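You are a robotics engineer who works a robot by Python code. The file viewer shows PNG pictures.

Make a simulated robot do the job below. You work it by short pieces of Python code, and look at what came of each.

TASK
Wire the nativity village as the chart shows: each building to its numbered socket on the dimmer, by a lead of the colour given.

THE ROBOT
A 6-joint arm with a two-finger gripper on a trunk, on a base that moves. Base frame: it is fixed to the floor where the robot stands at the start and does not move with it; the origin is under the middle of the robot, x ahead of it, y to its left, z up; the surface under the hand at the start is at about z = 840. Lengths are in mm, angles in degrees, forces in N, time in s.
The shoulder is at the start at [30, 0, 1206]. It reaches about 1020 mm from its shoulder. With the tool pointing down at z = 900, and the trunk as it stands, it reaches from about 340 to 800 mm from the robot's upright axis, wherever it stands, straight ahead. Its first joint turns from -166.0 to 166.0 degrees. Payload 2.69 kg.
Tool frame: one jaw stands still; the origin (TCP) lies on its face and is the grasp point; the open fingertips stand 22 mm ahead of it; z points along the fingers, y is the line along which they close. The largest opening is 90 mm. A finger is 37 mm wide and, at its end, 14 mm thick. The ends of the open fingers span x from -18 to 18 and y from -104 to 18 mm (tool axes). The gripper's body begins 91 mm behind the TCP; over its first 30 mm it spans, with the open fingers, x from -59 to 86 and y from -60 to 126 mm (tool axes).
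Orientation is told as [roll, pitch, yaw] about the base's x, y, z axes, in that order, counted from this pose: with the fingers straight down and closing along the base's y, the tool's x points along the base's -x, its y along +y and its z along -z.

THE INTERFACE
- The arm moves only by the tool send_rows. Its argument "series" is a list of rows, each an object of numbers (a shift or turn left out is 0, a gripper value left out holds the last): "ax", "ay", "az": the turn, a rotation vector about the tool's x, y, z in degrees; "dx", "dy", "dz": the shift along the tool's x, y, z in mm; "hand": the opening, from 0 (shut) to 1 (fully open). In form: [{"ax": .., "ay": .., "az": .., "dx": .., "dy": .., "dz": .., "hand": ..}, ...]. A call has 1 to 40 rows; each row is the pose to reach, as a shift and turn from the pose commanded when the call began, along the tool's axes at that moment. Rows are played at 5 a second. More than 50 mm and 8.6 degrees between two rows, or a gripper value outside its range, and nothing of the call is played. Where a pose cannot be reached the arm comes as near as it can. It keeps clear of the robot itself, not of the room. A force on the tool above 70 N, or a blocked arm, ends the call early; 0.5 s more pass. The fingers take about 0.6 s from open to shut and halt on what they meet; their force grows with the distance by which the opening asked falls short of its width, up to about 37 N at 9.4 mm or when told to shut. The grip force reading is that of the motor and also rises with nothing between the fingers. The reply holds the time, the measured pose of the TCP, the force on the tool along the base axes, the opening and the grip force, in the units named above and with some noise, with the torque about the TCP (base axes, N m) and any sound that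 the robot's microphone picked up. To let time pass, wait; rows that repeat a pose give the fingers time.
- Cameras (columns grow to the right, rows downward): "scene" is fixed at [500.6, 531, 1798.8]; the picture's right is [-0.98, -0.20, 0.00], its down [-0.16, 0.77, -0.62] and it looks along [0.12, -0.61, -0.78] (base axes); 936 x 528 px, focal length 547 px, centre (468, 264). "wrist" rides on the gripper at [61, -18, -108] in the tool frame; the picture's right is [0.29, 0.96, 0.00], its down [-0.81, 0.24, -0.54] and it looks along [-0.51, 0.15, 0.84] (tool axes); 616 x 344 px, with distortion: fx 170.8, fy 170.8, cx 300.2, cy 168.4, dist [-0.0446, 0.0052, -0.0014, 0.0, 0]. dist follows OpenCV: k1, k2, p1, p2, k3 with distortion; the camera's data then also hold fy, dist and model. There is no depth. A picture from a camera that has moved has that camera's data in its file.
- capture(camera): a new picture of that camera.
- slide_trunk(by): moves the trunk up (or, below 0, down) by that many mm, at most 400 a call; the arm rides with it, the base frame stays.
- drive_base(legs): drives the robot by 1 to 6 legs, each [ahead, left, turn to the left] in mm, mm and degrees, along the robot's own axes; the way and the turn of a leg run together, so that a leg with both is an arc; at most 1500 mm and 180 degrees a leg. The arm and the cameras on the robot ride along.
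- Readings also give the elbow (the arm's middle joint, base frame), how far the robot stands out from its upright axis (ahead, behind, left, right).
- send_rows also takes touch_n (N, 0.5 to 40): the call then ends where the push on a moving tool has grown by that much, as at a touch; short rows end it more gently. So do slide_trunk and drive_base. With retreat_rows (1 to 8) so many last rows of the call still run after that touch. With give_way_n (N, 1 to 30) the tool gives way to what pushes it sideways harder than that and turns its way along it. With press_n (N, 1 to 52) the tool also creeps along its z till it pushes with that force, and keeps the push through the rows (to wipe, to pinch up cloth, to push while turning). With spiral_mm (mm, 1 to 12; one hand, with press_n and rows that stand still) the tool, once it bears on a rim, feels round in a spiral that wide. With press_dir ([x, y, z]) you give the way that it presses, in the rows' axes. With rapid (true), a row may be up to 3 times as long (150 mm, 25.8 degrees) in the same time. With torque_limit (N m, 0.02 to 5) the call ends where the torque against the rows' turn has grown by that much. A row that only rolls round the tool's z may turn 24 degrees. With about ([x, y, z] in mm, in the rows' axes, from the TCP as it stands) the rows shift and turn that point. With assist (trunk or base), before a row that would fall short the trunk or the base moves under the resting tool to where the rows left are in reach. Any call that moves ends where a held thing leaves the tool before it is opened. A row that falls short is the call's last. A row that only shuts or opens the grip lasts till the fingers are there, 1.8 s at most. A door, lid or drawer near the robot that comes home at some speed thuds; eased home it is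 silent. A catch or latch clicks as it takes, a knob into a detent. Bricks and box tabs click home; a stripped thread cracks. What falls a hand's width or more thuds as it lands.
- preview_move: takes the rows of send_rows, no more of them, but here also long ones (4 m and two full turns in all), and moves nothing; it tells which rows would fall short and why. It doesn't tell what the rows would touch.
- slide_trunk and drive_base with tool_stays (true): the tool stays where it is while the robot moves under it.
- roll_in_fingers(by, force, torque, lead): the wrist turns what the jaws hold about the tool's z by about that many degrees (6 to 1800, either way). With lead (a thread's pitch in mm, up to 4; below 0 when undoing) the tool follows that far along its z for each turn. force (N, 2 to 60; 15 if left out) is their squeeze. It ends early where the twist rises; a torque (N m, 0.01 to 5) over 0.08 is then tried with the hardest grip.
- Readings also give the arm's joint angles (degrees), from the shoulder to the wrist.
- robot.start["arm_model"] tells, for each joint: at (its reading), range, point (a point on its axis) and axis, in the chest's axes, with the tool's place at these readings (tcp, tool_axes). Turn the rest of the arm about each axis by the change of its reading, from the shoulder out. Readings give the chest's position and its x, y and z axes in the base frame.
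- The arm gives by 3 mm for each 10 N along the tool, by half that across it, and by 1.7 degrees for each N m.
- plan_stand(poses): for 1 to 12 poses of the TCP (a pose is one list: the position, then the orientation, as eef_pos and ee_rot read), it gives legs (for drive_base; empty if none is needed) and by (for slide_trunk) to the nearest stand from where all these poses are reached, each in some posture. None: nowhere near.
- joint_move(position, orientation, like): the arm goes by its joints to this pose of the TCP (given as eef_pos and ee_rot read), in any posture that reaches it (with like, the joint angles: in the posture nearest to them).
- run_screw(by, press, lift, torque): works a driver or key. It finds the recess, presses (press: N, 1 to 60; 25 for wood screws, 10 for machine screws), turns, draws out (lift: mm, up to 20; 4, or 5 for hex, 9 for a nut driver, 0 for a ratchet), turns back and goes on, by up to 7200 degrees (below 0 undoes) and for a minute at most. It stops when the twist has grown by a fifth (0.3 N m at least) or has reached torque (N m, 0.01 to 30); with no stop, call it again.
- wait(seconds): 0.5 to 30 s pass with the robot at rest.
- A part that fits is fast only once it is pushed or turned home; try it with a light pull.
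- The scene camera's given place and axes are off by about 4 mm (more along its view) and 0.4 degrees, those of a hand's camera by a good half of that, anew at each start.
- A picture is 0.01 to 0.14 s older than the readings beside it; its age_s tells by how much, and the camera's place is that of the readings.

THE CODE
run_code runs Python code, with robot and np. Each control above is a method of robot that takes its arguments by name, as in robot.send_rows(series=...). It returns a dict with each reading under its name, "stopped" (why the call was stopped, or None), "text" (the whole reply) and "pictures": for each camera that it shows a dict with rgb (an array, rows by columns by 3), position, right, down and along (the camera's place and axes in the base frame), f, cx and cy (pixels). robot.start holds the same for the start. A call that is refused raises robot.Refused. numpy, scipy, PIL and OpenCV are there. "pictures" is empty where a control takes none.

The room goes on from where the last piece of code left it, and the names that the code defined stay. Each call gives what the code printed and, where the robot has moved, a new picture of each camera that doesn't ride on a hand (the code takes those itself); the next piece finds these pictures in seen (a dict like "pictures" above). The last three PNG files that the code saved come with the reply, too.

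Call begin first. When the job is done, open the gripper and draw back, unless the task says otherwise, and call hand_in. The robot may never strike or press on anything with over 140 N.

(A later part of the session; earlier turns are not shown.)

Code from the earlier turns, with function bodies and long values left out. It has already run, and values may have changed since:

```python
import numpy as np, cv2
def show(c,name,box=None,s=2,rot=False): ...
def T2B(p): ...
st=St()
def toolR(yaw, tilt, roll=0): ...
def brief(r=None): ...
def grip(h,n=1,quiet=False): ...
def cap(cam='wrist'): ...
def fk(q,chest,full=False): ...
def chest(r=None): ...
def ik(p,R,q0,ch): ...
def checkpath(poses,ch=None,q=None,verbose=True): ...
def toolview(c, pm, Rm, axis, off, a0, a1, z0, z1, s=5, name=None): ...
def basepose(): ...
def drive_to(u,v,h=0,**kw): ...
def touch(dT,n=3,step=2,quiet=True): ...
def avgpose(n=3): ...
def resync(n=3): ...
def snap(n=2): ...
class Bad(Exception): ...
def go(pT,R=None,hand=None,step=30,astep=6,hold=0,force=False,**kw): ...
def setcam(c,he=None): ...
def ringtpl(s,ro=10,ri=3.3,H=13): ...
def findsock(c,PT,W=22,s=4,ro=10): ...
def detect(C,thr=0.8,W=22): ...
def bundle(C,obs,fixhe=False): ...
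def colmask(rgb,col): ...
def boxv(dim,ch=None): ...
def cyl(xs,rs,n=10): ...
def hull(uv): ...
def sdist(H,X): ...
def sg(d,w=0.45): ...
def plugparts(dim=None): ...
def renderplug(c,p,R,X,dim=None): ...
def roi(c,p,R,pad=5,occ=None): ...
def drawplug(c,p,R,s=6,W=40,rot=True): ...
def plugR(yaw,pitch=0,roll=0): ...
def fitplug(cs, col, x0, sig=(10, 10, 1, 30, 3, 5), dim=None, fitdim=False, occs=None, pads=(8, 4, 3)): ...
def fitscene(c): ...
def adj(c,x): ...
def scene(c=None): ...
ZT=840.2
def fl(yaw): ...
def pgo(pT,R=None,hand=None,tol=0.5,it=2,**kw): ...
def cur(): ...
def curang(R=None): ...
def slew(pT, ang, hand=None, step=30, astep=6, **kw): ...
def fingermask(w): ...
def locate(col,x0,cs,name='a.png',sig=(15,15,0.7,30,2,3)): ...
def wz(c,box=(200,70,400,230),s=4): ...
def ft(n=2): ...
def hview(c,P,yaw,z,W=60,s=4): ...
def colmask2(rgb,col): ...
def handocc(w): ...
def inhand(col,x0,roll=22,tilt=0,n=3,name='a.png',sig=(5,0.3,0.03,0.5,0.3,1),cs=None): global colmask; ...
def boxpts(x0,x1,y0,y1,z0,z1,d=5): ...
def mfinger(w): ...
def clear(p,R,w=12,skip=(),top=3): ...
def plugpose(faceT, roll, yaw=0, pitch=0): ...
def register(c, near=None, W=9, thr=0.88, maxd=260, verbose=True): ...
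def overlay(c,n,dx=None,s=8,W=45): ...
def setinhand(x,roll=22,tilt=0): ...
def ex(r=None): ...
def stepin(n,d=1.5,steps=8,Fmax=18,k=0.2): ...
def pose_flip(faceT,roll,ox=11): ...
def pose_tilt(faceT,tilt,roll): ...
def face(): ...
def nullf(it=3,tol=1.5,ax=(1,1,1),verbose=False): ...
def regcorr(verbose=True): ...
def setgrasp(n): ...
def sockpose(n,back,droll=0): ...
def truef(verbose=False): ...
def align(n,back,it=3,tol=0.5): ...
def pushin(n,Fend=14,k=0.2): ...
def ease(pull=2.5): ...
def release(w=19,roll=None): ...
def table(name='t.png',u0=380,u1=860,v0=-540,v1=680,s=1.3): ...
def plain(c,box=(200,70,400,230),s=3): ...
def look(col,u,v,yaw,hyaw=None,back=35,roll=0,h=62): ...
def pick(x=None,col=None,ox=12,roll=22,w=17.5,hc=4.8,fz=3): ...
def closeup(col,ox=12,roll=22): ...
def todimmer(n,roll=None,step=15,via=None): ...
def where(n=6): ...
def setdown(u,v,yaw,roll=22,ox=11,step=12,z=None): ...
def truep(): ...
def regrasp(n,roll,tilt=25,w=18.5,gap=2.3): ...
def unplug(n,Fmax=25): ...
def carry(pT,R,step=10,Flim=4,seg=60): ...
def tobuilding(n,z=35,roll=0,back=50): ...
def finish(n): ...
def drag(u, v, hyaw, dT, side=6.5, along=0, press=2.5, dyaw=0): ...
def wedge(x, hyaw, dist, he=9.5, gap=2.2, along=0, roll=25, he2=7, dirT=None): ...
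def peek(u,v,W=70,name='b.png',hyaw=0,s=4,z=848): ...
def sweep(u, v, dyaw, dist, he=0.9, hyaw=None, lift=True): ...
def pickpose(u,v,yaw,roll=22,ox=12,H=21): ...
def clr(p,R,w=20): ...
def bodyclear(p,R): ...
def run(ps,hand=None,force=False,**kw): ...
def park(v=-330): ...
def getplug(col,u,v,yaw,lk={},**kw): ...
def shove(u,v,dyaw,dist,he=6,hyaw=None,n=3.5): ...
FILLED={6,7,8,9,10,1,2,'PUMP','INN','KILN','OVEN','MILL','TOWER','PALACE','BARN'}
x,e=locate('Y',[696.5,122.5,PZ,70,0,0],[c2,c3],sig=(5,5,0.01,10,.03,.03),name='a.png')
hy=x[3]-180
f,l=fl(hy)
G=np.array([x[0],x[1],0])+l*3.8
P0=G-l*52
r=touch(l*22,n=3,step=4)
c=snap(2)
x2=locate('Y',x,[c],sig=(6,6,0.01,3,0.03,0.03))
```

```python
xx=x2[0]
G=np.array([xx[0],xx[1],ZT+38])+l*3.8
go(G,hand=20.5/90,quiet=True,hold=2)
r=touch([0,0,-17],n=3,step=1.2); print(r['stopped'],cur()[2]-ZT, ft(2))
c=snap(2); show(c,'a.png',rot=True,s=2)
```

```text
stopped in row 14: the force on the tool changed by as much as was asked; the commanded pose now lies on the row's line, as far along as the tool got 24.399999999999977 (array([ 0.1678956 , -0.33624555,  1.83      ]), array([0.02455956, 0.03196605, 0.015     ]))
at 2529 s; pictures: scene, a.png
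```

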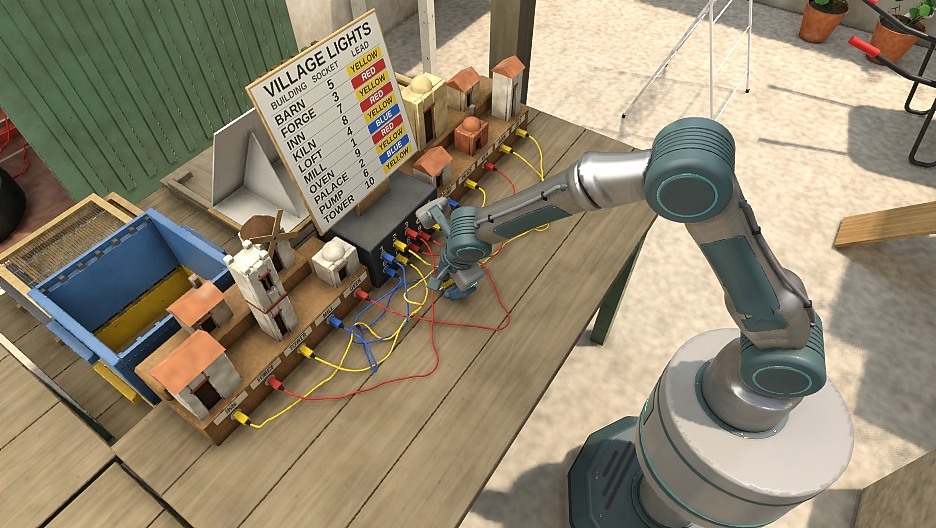

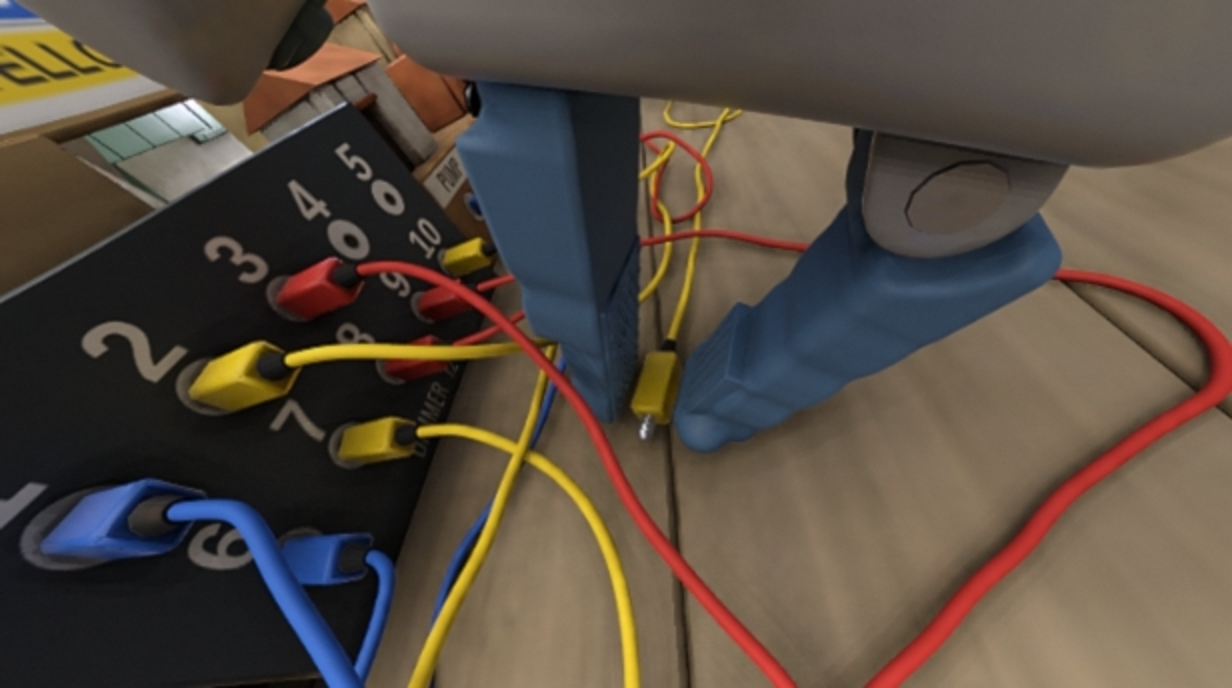

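```python
img=[]
try:
    closeup('Y',0,22)
except Exception as e: print('exc',repr(e))
print(cur(),st.r['opening'])
c=snap(2); show(c,'b.png',rot=True,s=2)
```

```text
closed H 19.9 open 12.1 gf 33.4 [-0.3  0.3  1.6] [-0.2 -0.2  0.7]
  lifted open 12.1 
in hand [  1.3  -2.5 -14.   -0.    0.   -0.2] e 0.26
[699.43027888 119.73025929 878.5       ] 12.1
at 2535 s; pictures: scene, h.png, a.png, b.png
```

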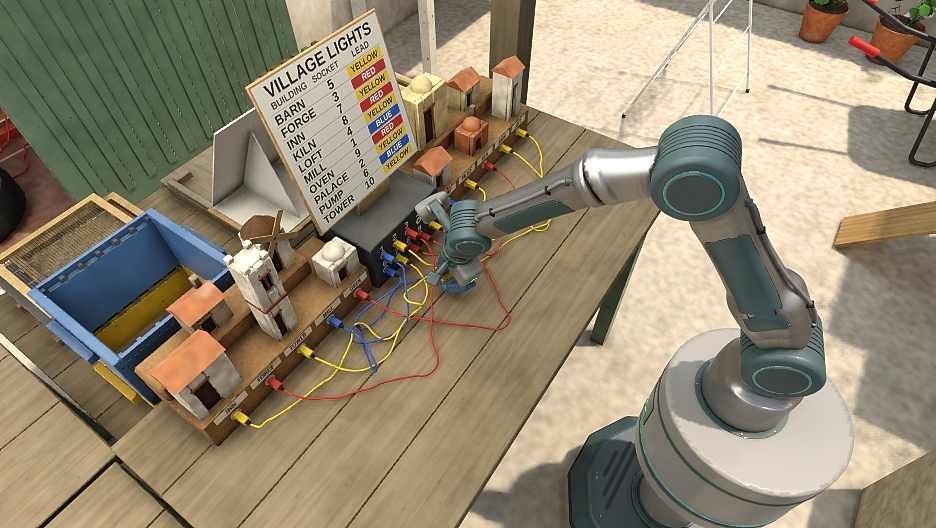

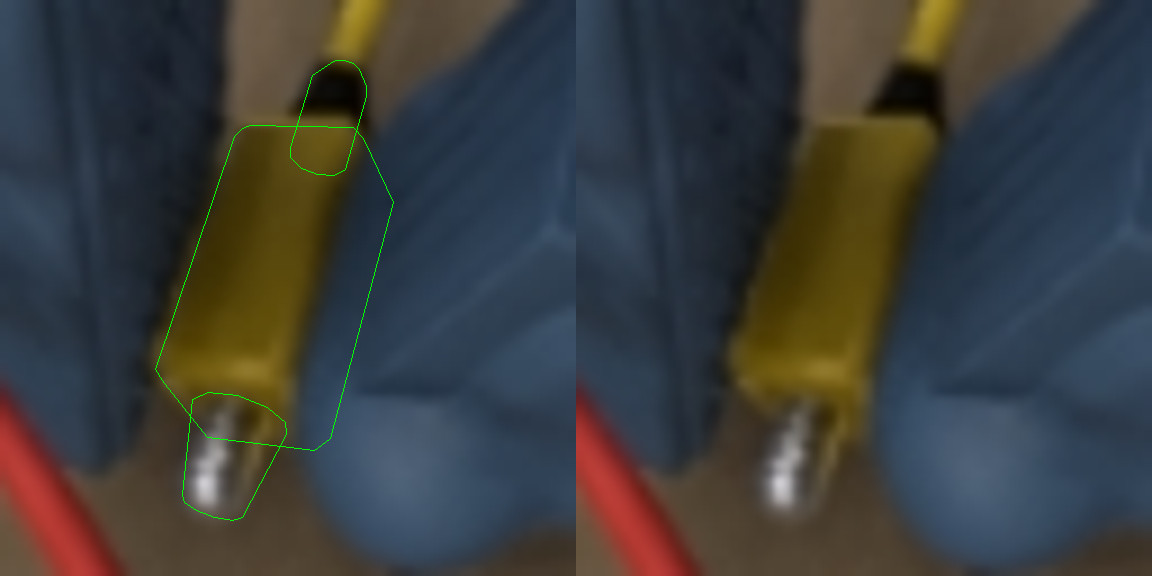

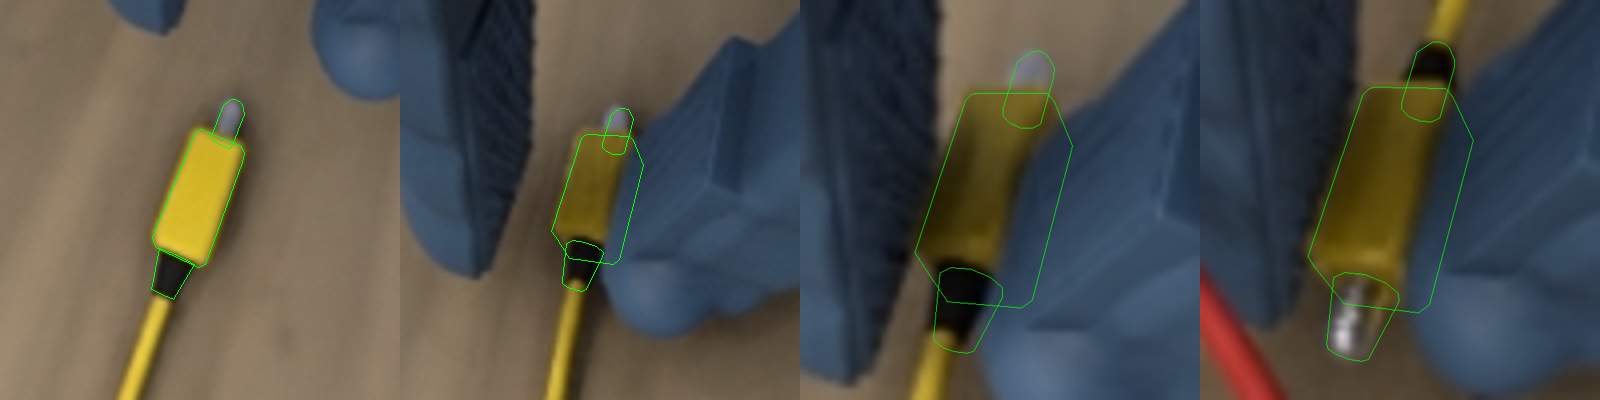

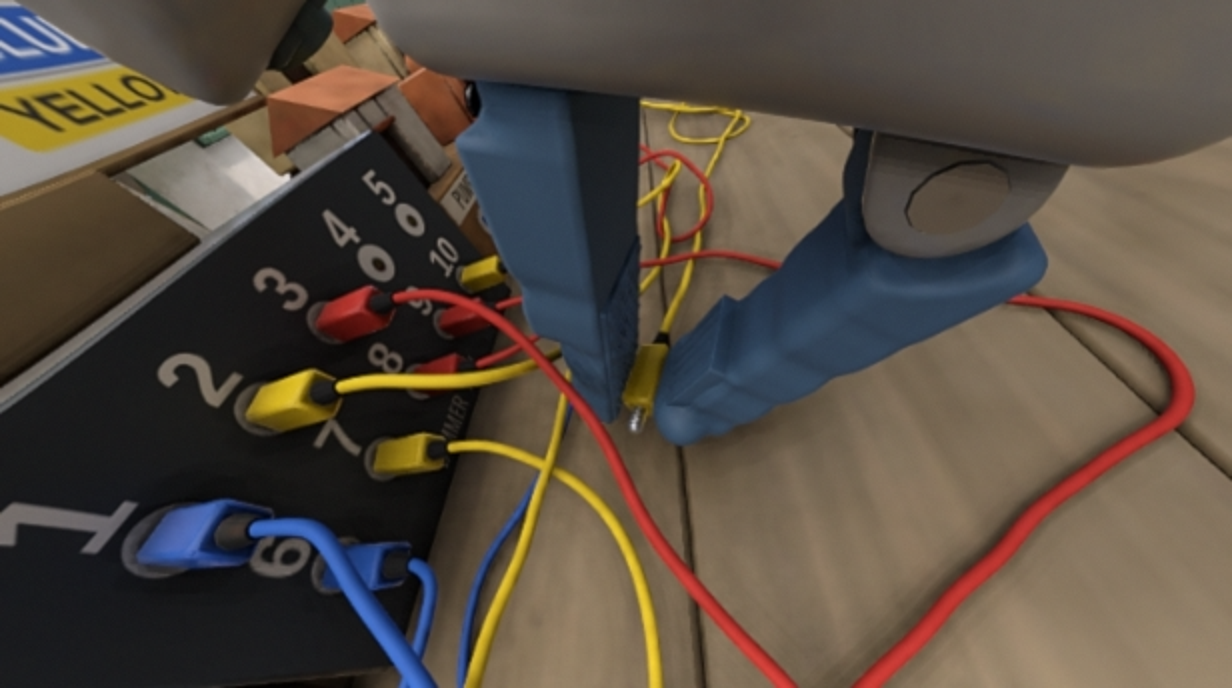

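```python
p=cur()
slew([640,130,p[2]],(-100,0,22),step=8,astep=3,quiet=True); print(ft(2)[0])
setdown(625,130,-97,roll=22,ox=0)
go(cur()+[0,0,45],step=12,quiet=True)
c=snap(2); show(c,'b.png',rot=True,s=2)
brief()
```

```text
[-0.05136832 -0.09739762 -0.01      ]
  set down H 21.7 False
t2547 T [630.7 131.7 946.7] yaw -97.0 tilt 0.2 roll 22.3 F [-0.2 -0.4  0. ] open 20.2 gf 0.0 q [-18, 16, 0, 111, -17, 33, 128] 
   >> mean force: [-0.31, 0.27, 0.09]
at 2547 s; pictures: scene, b.png
```

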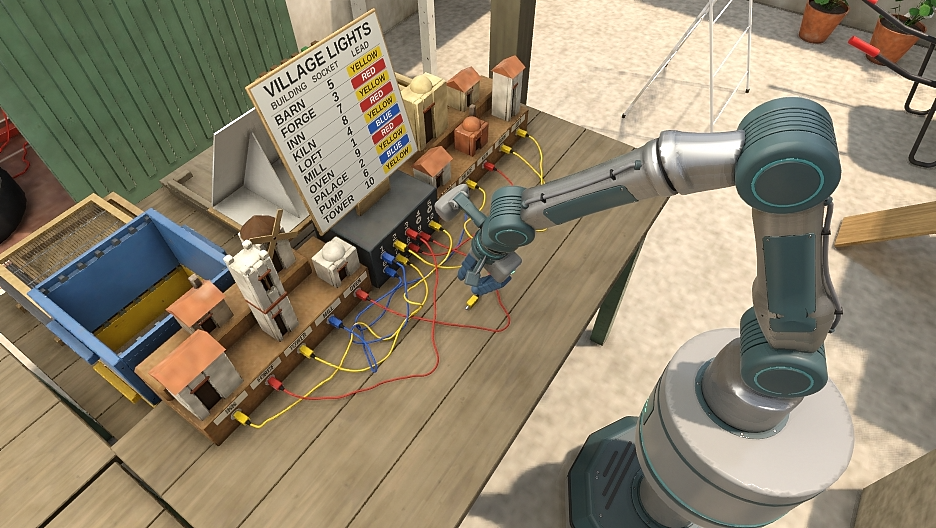

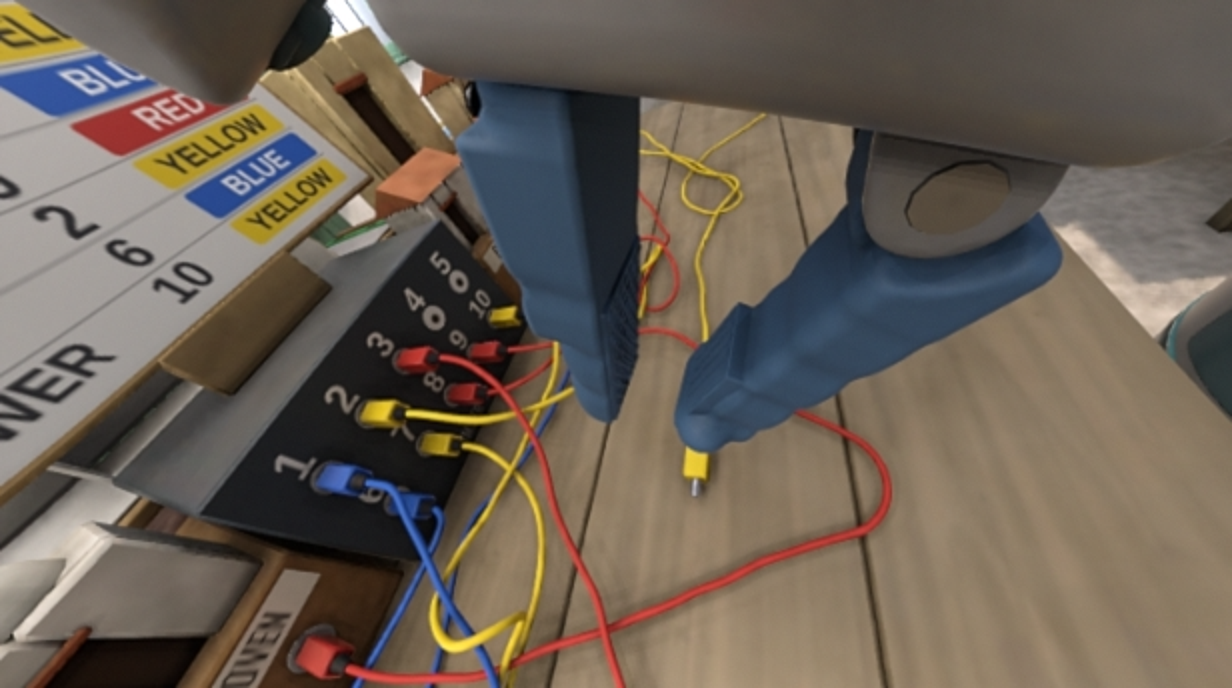

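```python
print(bodyclear(*pickpose(627,131,83)))
slew([620,110,ZT+130],(-20,0,10),hand=0.6,quiet=True)
slew([615,100,ZT+130],(80,0,0),quiet=True)
x=look('Y',627,131,83)
print(x); brief()
c=snap(1); show(c,'b.png',rot=True,s=2)
```

```text
(99, '', '')
plug [626.1 128.8 846.6  85.8  -0.   -0. ] e 0.23
[626.1420989  128.83482941 846.60040733  85.80676318  -0.00008981  -0.00390947]
t2557 T [625.  169.6 909.4] yaw 82.6 tilt -0.1 roll -0.3 F [-0.4 -0.3  0.4] open 23.9 gf 0.0 q [-18, 28, 0, 96, 0, 55, -65] 
   >> mean force: [0.36, 0.03, -0.04]
at 2557 s; pictures: scene, a.png, b.png
```

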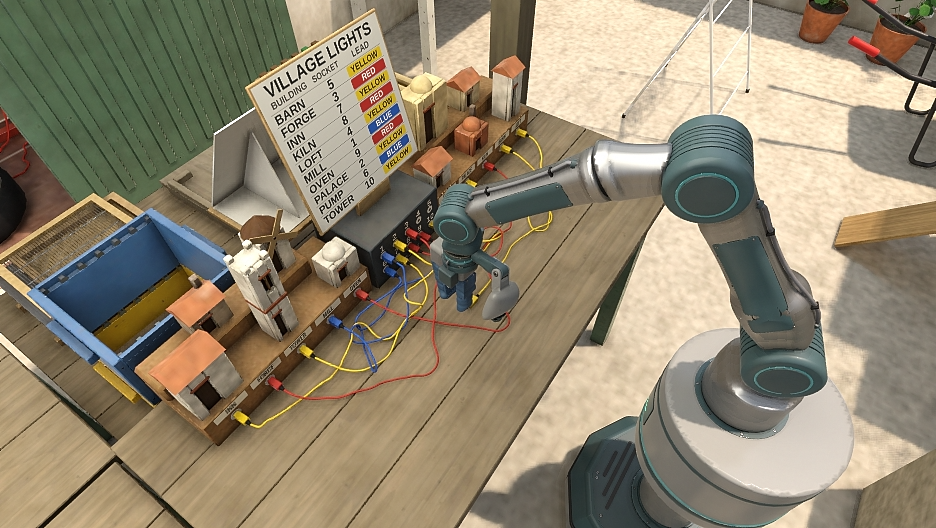

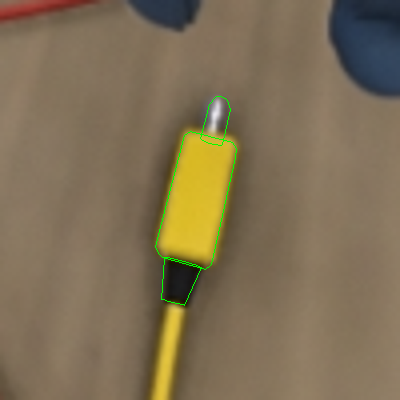

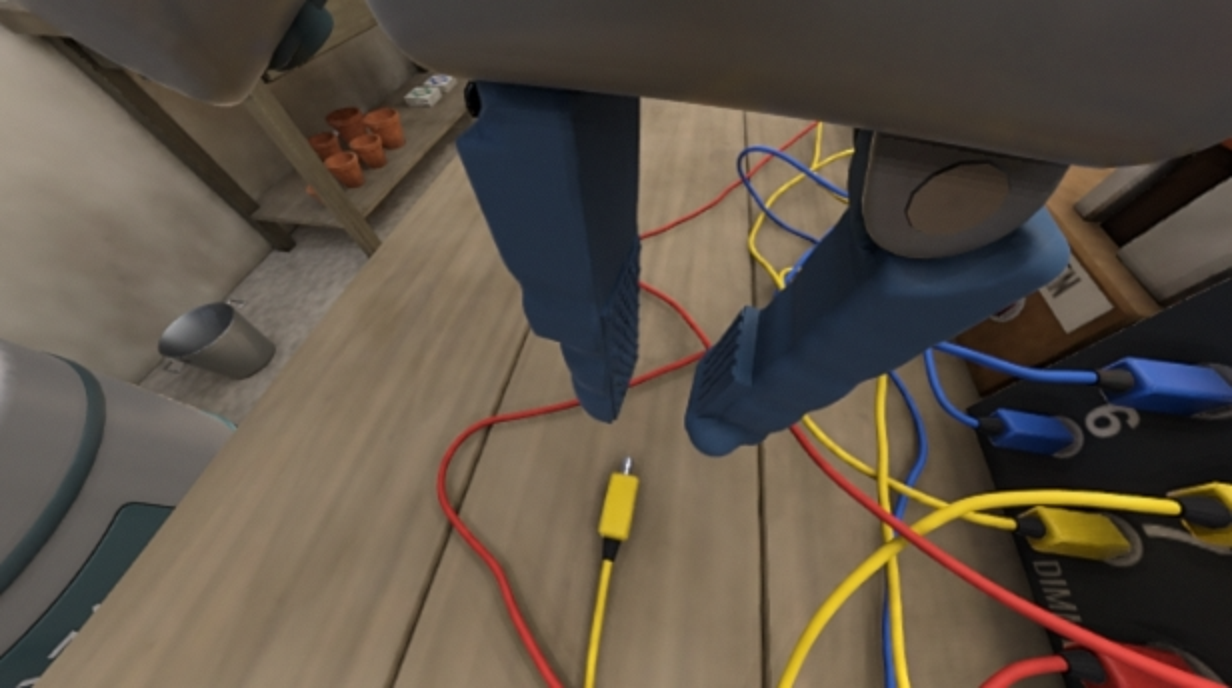

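```python
print(bodyclear(*pickpose(x[0],x[1],x[3])))
getplug('Y',x[0],x[1],x[3])
brief()
c=snap(1); show(c,'b.png',rot=True,s=2)
```

```text
(99, '', '')
plug [626.  128.8 846.6  85.4  -0.   -0. ] e 0.25
plug [627.  127.4 846.6  85.3   0.    0. ] e 0.11
  rel 8.6 -2.6 h 39.1
plug [626.3 128.3 846.6  84.9   0.   -0. ] e 0.11
  rel 13.2 -3.2 h 38.9
  down H 24.5 [ 0.9 -0.5  1.3]
  closed H 20.7 open 12.0 gf 37.0 [-0.3 -0.   3.8] [-0.6  0.1  3.5]
  lifted open 12.0 
in hand [ 13.   -2.4 -14.   -0.   -0.   -0. ] e 0.19
in hand [ 12.9  -2.4 -13.8  -0.   -0.9   0.2] e 0.18
t2572 T [621.  115.9 878.8] yaw 85.3 tilt -0.2 roll 21.5 F [-0.1  0.4  0. ] open 12.0 gf 36.8 q [-10, 40, 0, 83, 5, 78, -78] 
   >> joints allow a turn about the tool's z of: [250.0, -90.0]
at 2572 s; pictures: scene, a.png, b.png
```

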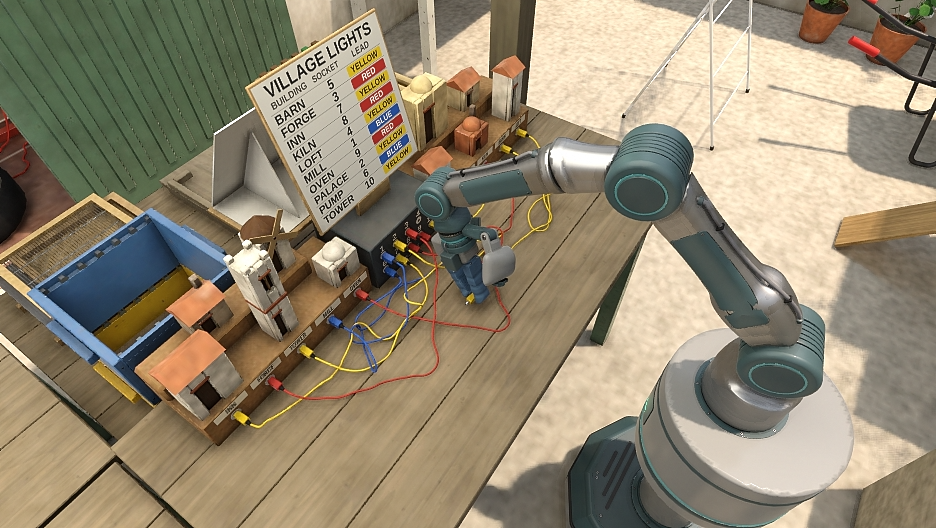

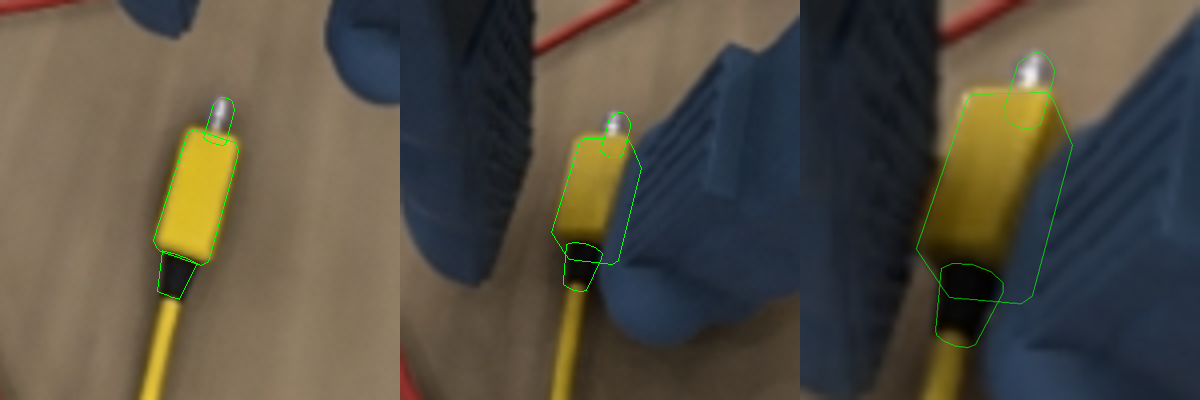

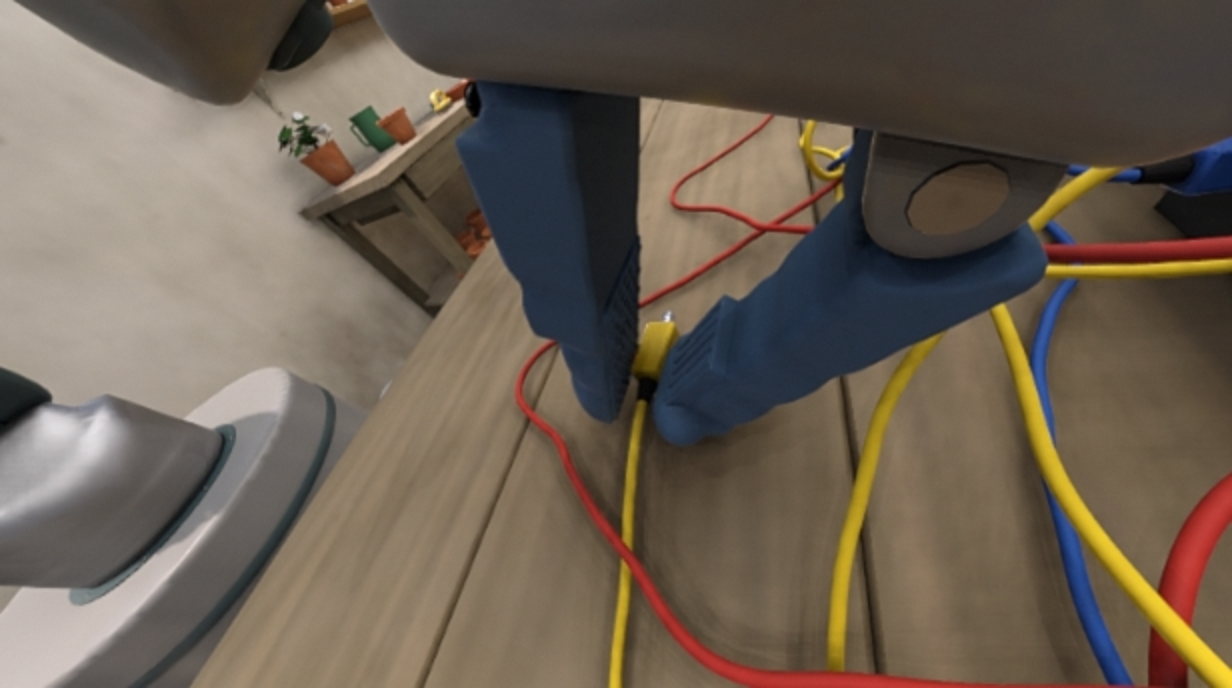

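```python
slew([615,105,ZT+85],(70,0,20),step=10,quiet=True); print(ft(2)[0])
slew([640,60,ZT+125],(20,0,18),step=10,astep=5,quiet=True); print(ft(2)[0])
slew([690,25,965],(0,0,18),step=10,astep=5,quiet=True); print(ft(2)[0])
c=snap(1); show(c,'b.png',rot=True,s=2)
```

```text
[ 0.27265425  0.02201501 -0.455     ]
[ 0.19361383 -0.08696945 -0.335     ]
[-0.01374518  0.16228392 -0.495     ]
at 2582 s; pictures: scene, b.png
```

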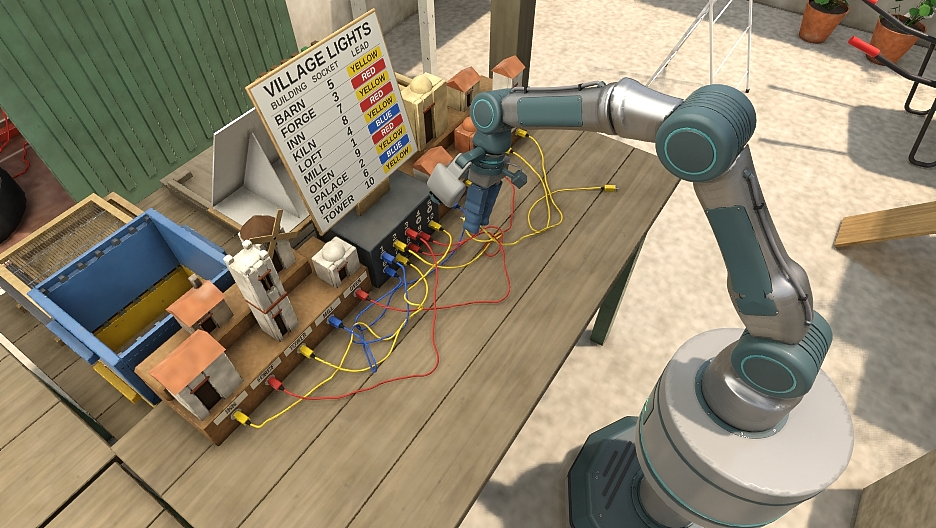

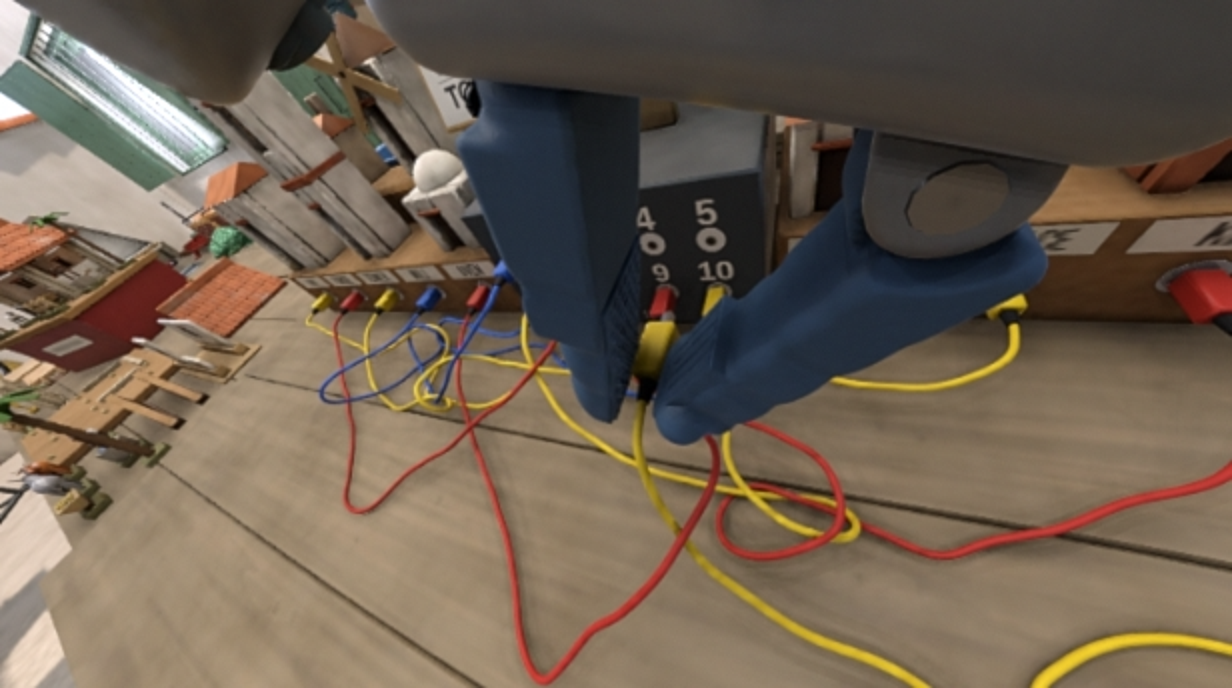

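```python
r=todimmer(4,roll=18); print(r if not isinstance(r,dict) else r['stopped']); brief()
c=snap(1); show(c,'b.png',rot=True,s=2)
```

```text
t2584 T [740.9  64.6 944.4] yaw -0.4 tilt -0.1 roll 18.1 F [ 0.6  0.4 -0.5] open 12.0 gf 37.1 q [1, 40, 0, 73, 20, 69, -8] 
   >> joints allow a turn about the tool's z of: [180.0, -160.0]
  align [-2.8 -0.2 -0. ] 1
  align [ 0.8  0.4 -0.9] 1
  align [-0.3  0.2 -0.4] 1
None
t2588 T [771.5  65.  939.1] yaw -0.4 tilt -0.1 roll 18.1 F [ 0.3 -0.5 -0.5] open 12.0 gf 37.1 q [1, 44, 0, 64, 19, 72, -6] 
   >> mean force: [-0.43, -0.08, 0.09]
at 2588 s; pictures: scene, a.png, b.png
```

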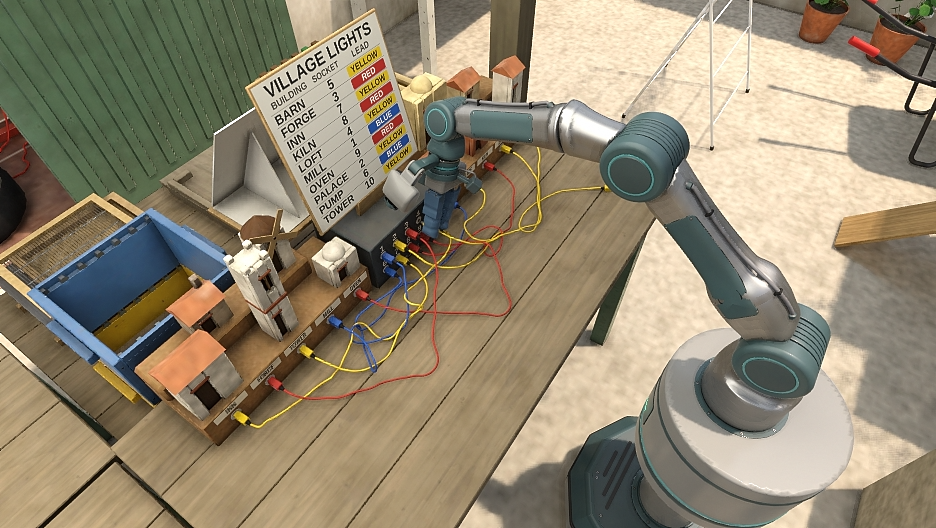

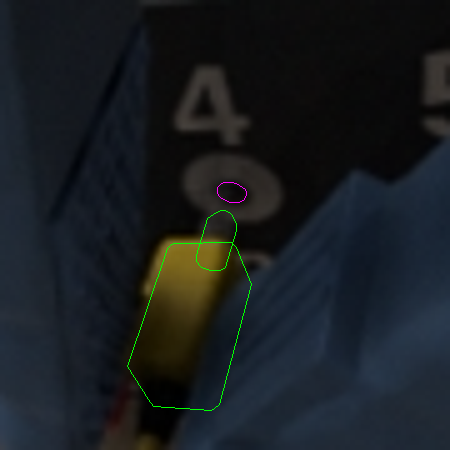

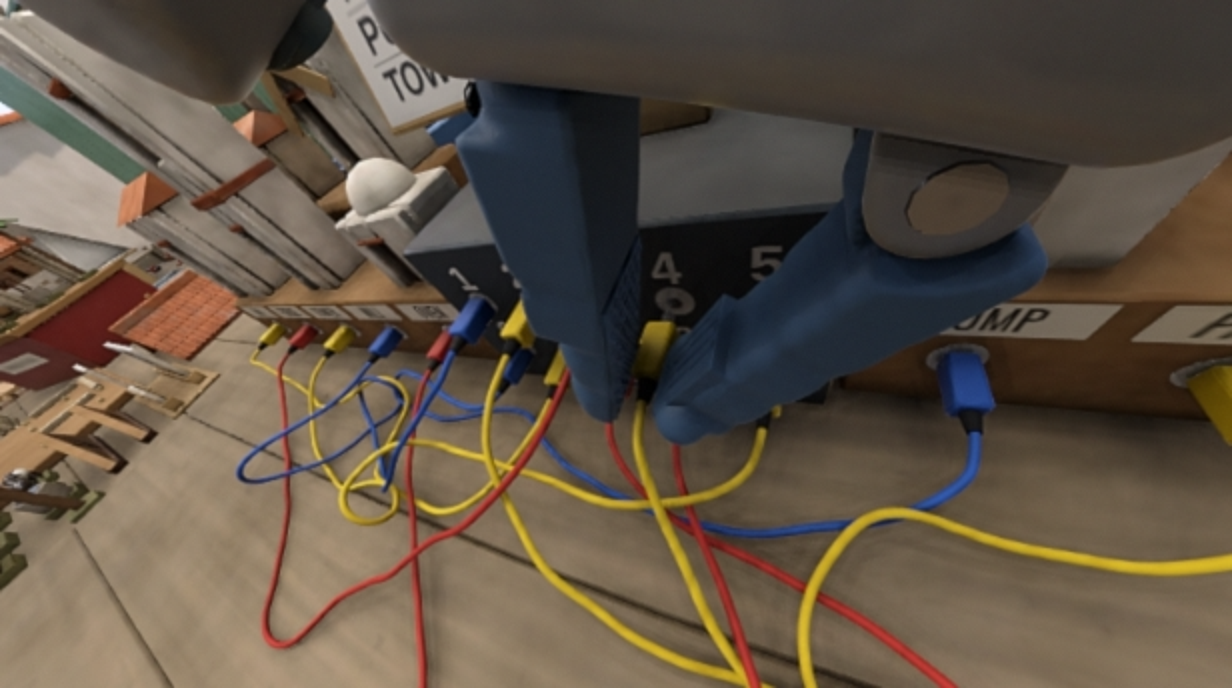

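```python
finish(4); brief(); print(FILLED)
c=snap(1); show(c,'b.png',rot=True,s=2)
```

```text
in [-9.3  0.2  0.5] [-1.6 -1.3 -0.4] 12.0 
  in [-7.9 -0.6  0.1] [-3.9 -0.9  0.8] 12.0 
  in [-6.7 -0.9  0.8] [-4.7 -0.1  2. ] 12.0 
  in [-5.3 -1.4  1.1] [-7.6 -0.4 -0.2] 12.0 
  in [-3.4 -1.7  0.1] [-8.5  0.4  1.3] 12.0 
  in [-1.8 -0.8  0.1] [-9.1 -0.8 -0.6] 12.0 heard: snap
  in [-1.8 -0.8  0. ] [-12.7   0.2   0.2] 12.0 
  in [-1.8 -0.8  0. ] [-15.1  -0.6   0.4] 12.0 
  (no sockets seen)
  end [-1.8 -0.8  0. ] snap True
  eased [ 1.4  1.7 -0.8]
  released 
t2608 T [751.7  55.5 977. ] yaw -0.2 tilt -0.2 roll 18.3 F [-0.3 -0.2 -0.8] open 18.8 gf 0.1 q [2, 40, 0, 67, 19, 75, -7] 
   >> joints allow a turn about the tool's z of: [170.0, -160.0]
{'MILL', 1, 2, 3, 6, 7, 8, 9, 10, 'PUMP', 'INN', 'BARN', 'OVEN', 'KILN', 'TOWER', 'FORGE', 'PALACE', 'LOFT'}
at 2609 s; pictures: scene, b.png
```

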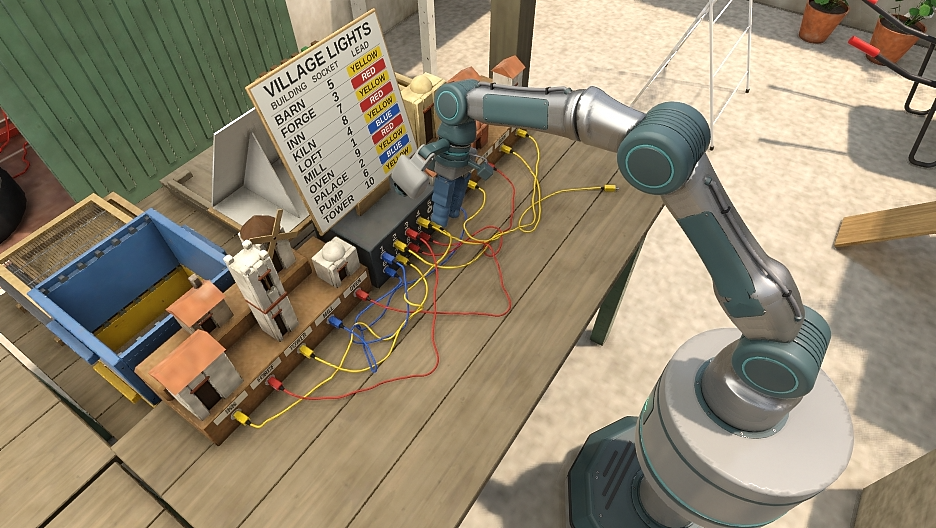

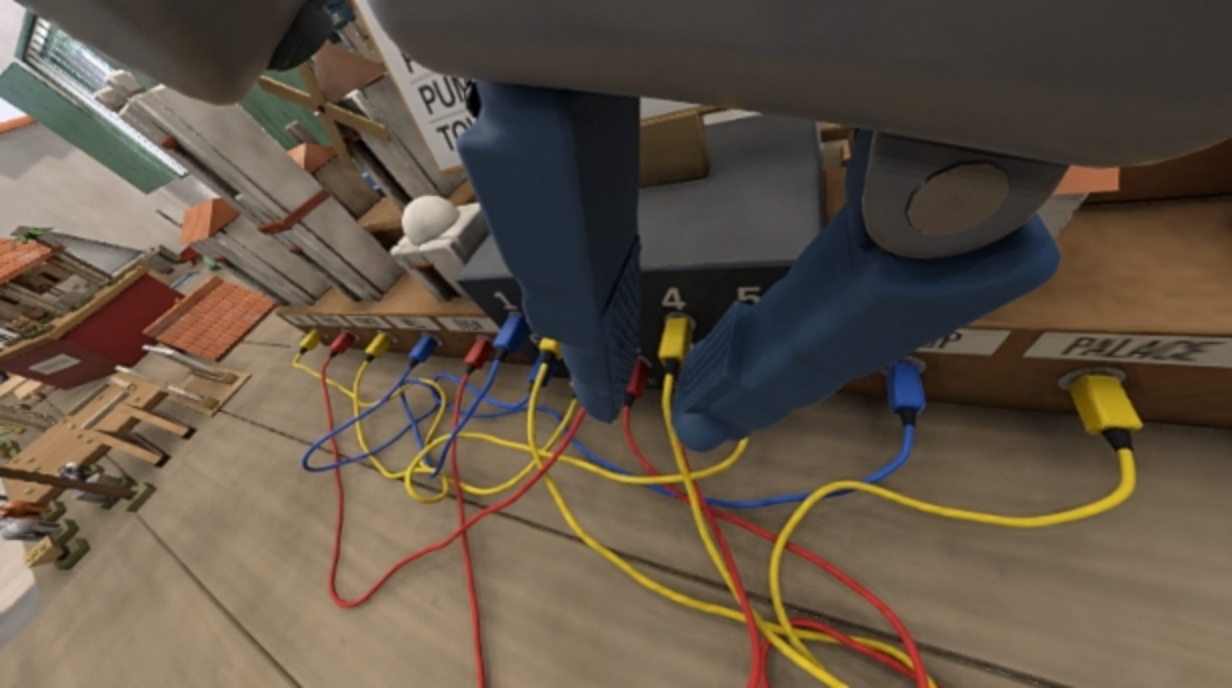

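```python
FILLED.add(4)
slew([660,30,1000],(0,0,10),quiet=True)
slew([560,-150,1000],(-50,0,0),hand=0.6,quiet=True)
slew([545,-330,960],(-120,0,0),hand=0.3,quiet=True)
brief()
x=look('Y',537,-348,-125); print(x); brief()
c=snap(1); show(c,'b.png',rot=True,s=2)
```

```text
t2616 T [ 545.8 -327.6  959.1] yaw -119.9 tilt -0.3 roll -0.2 F [ 0.6  0.  -0.6] open 26.9 gf 0.0 q [36, 26, 0, 92, 0, 62, 84] 
   >> joints allow a turn about the tool's z of: [80.0, -250.0]
plug [ 536.9 -350.5  846.6 -150.8   -0.    -0. ] e 0.22
[ 536.85317065 -350.47298291  846.60038162 -150.83403746   -0.00012132   -0.00290391]
t2619 T [ 523.4 -379.6  909.1] yaw -125.4 tilt 0.0 roll -0.4 F [-0.4  0.2 -0.2] open 24.3 gf 0.1 q [41, 31, 0, 92, 0, 57, 84] 
   >> mean force: [-0.26, 0.06, -0.11]
at 2619 s; pictures: scene, a.png, b.png
```

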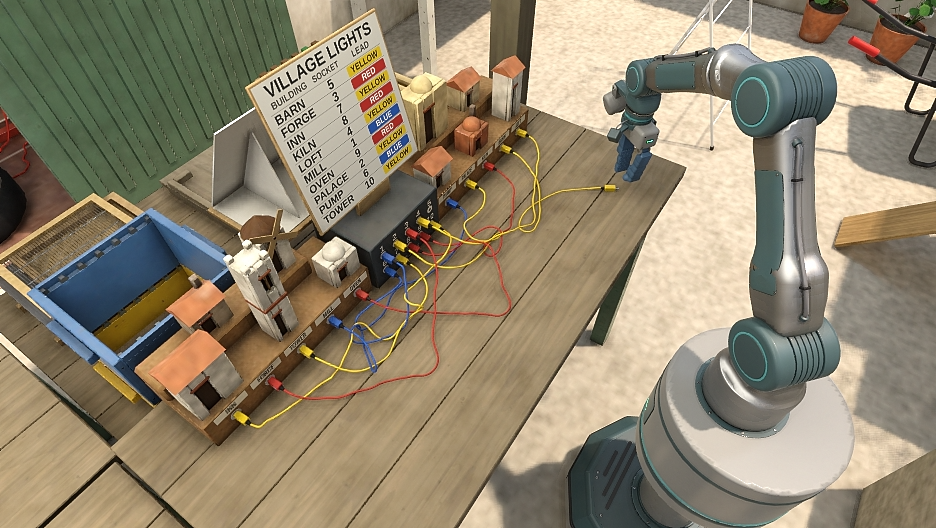

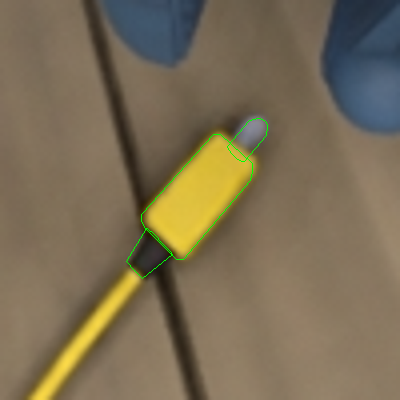

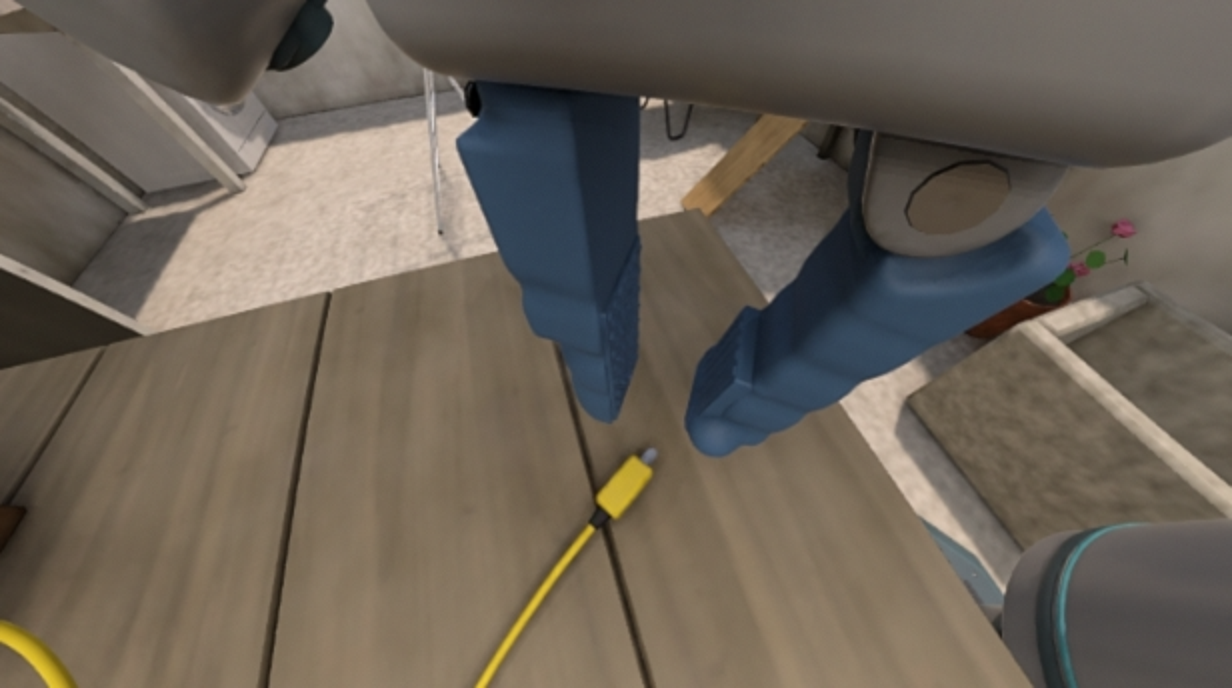

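```python
table('a.png',480,880,-520,120,2.0)
slew([600,-260,975],(-100,0,0),hand=0.9,quiet=True)
c=snap(1); show(c,'b.png',rot=True,s=2)
```

```text
at 2621 s; pictures: scene, a.png, b.png
```

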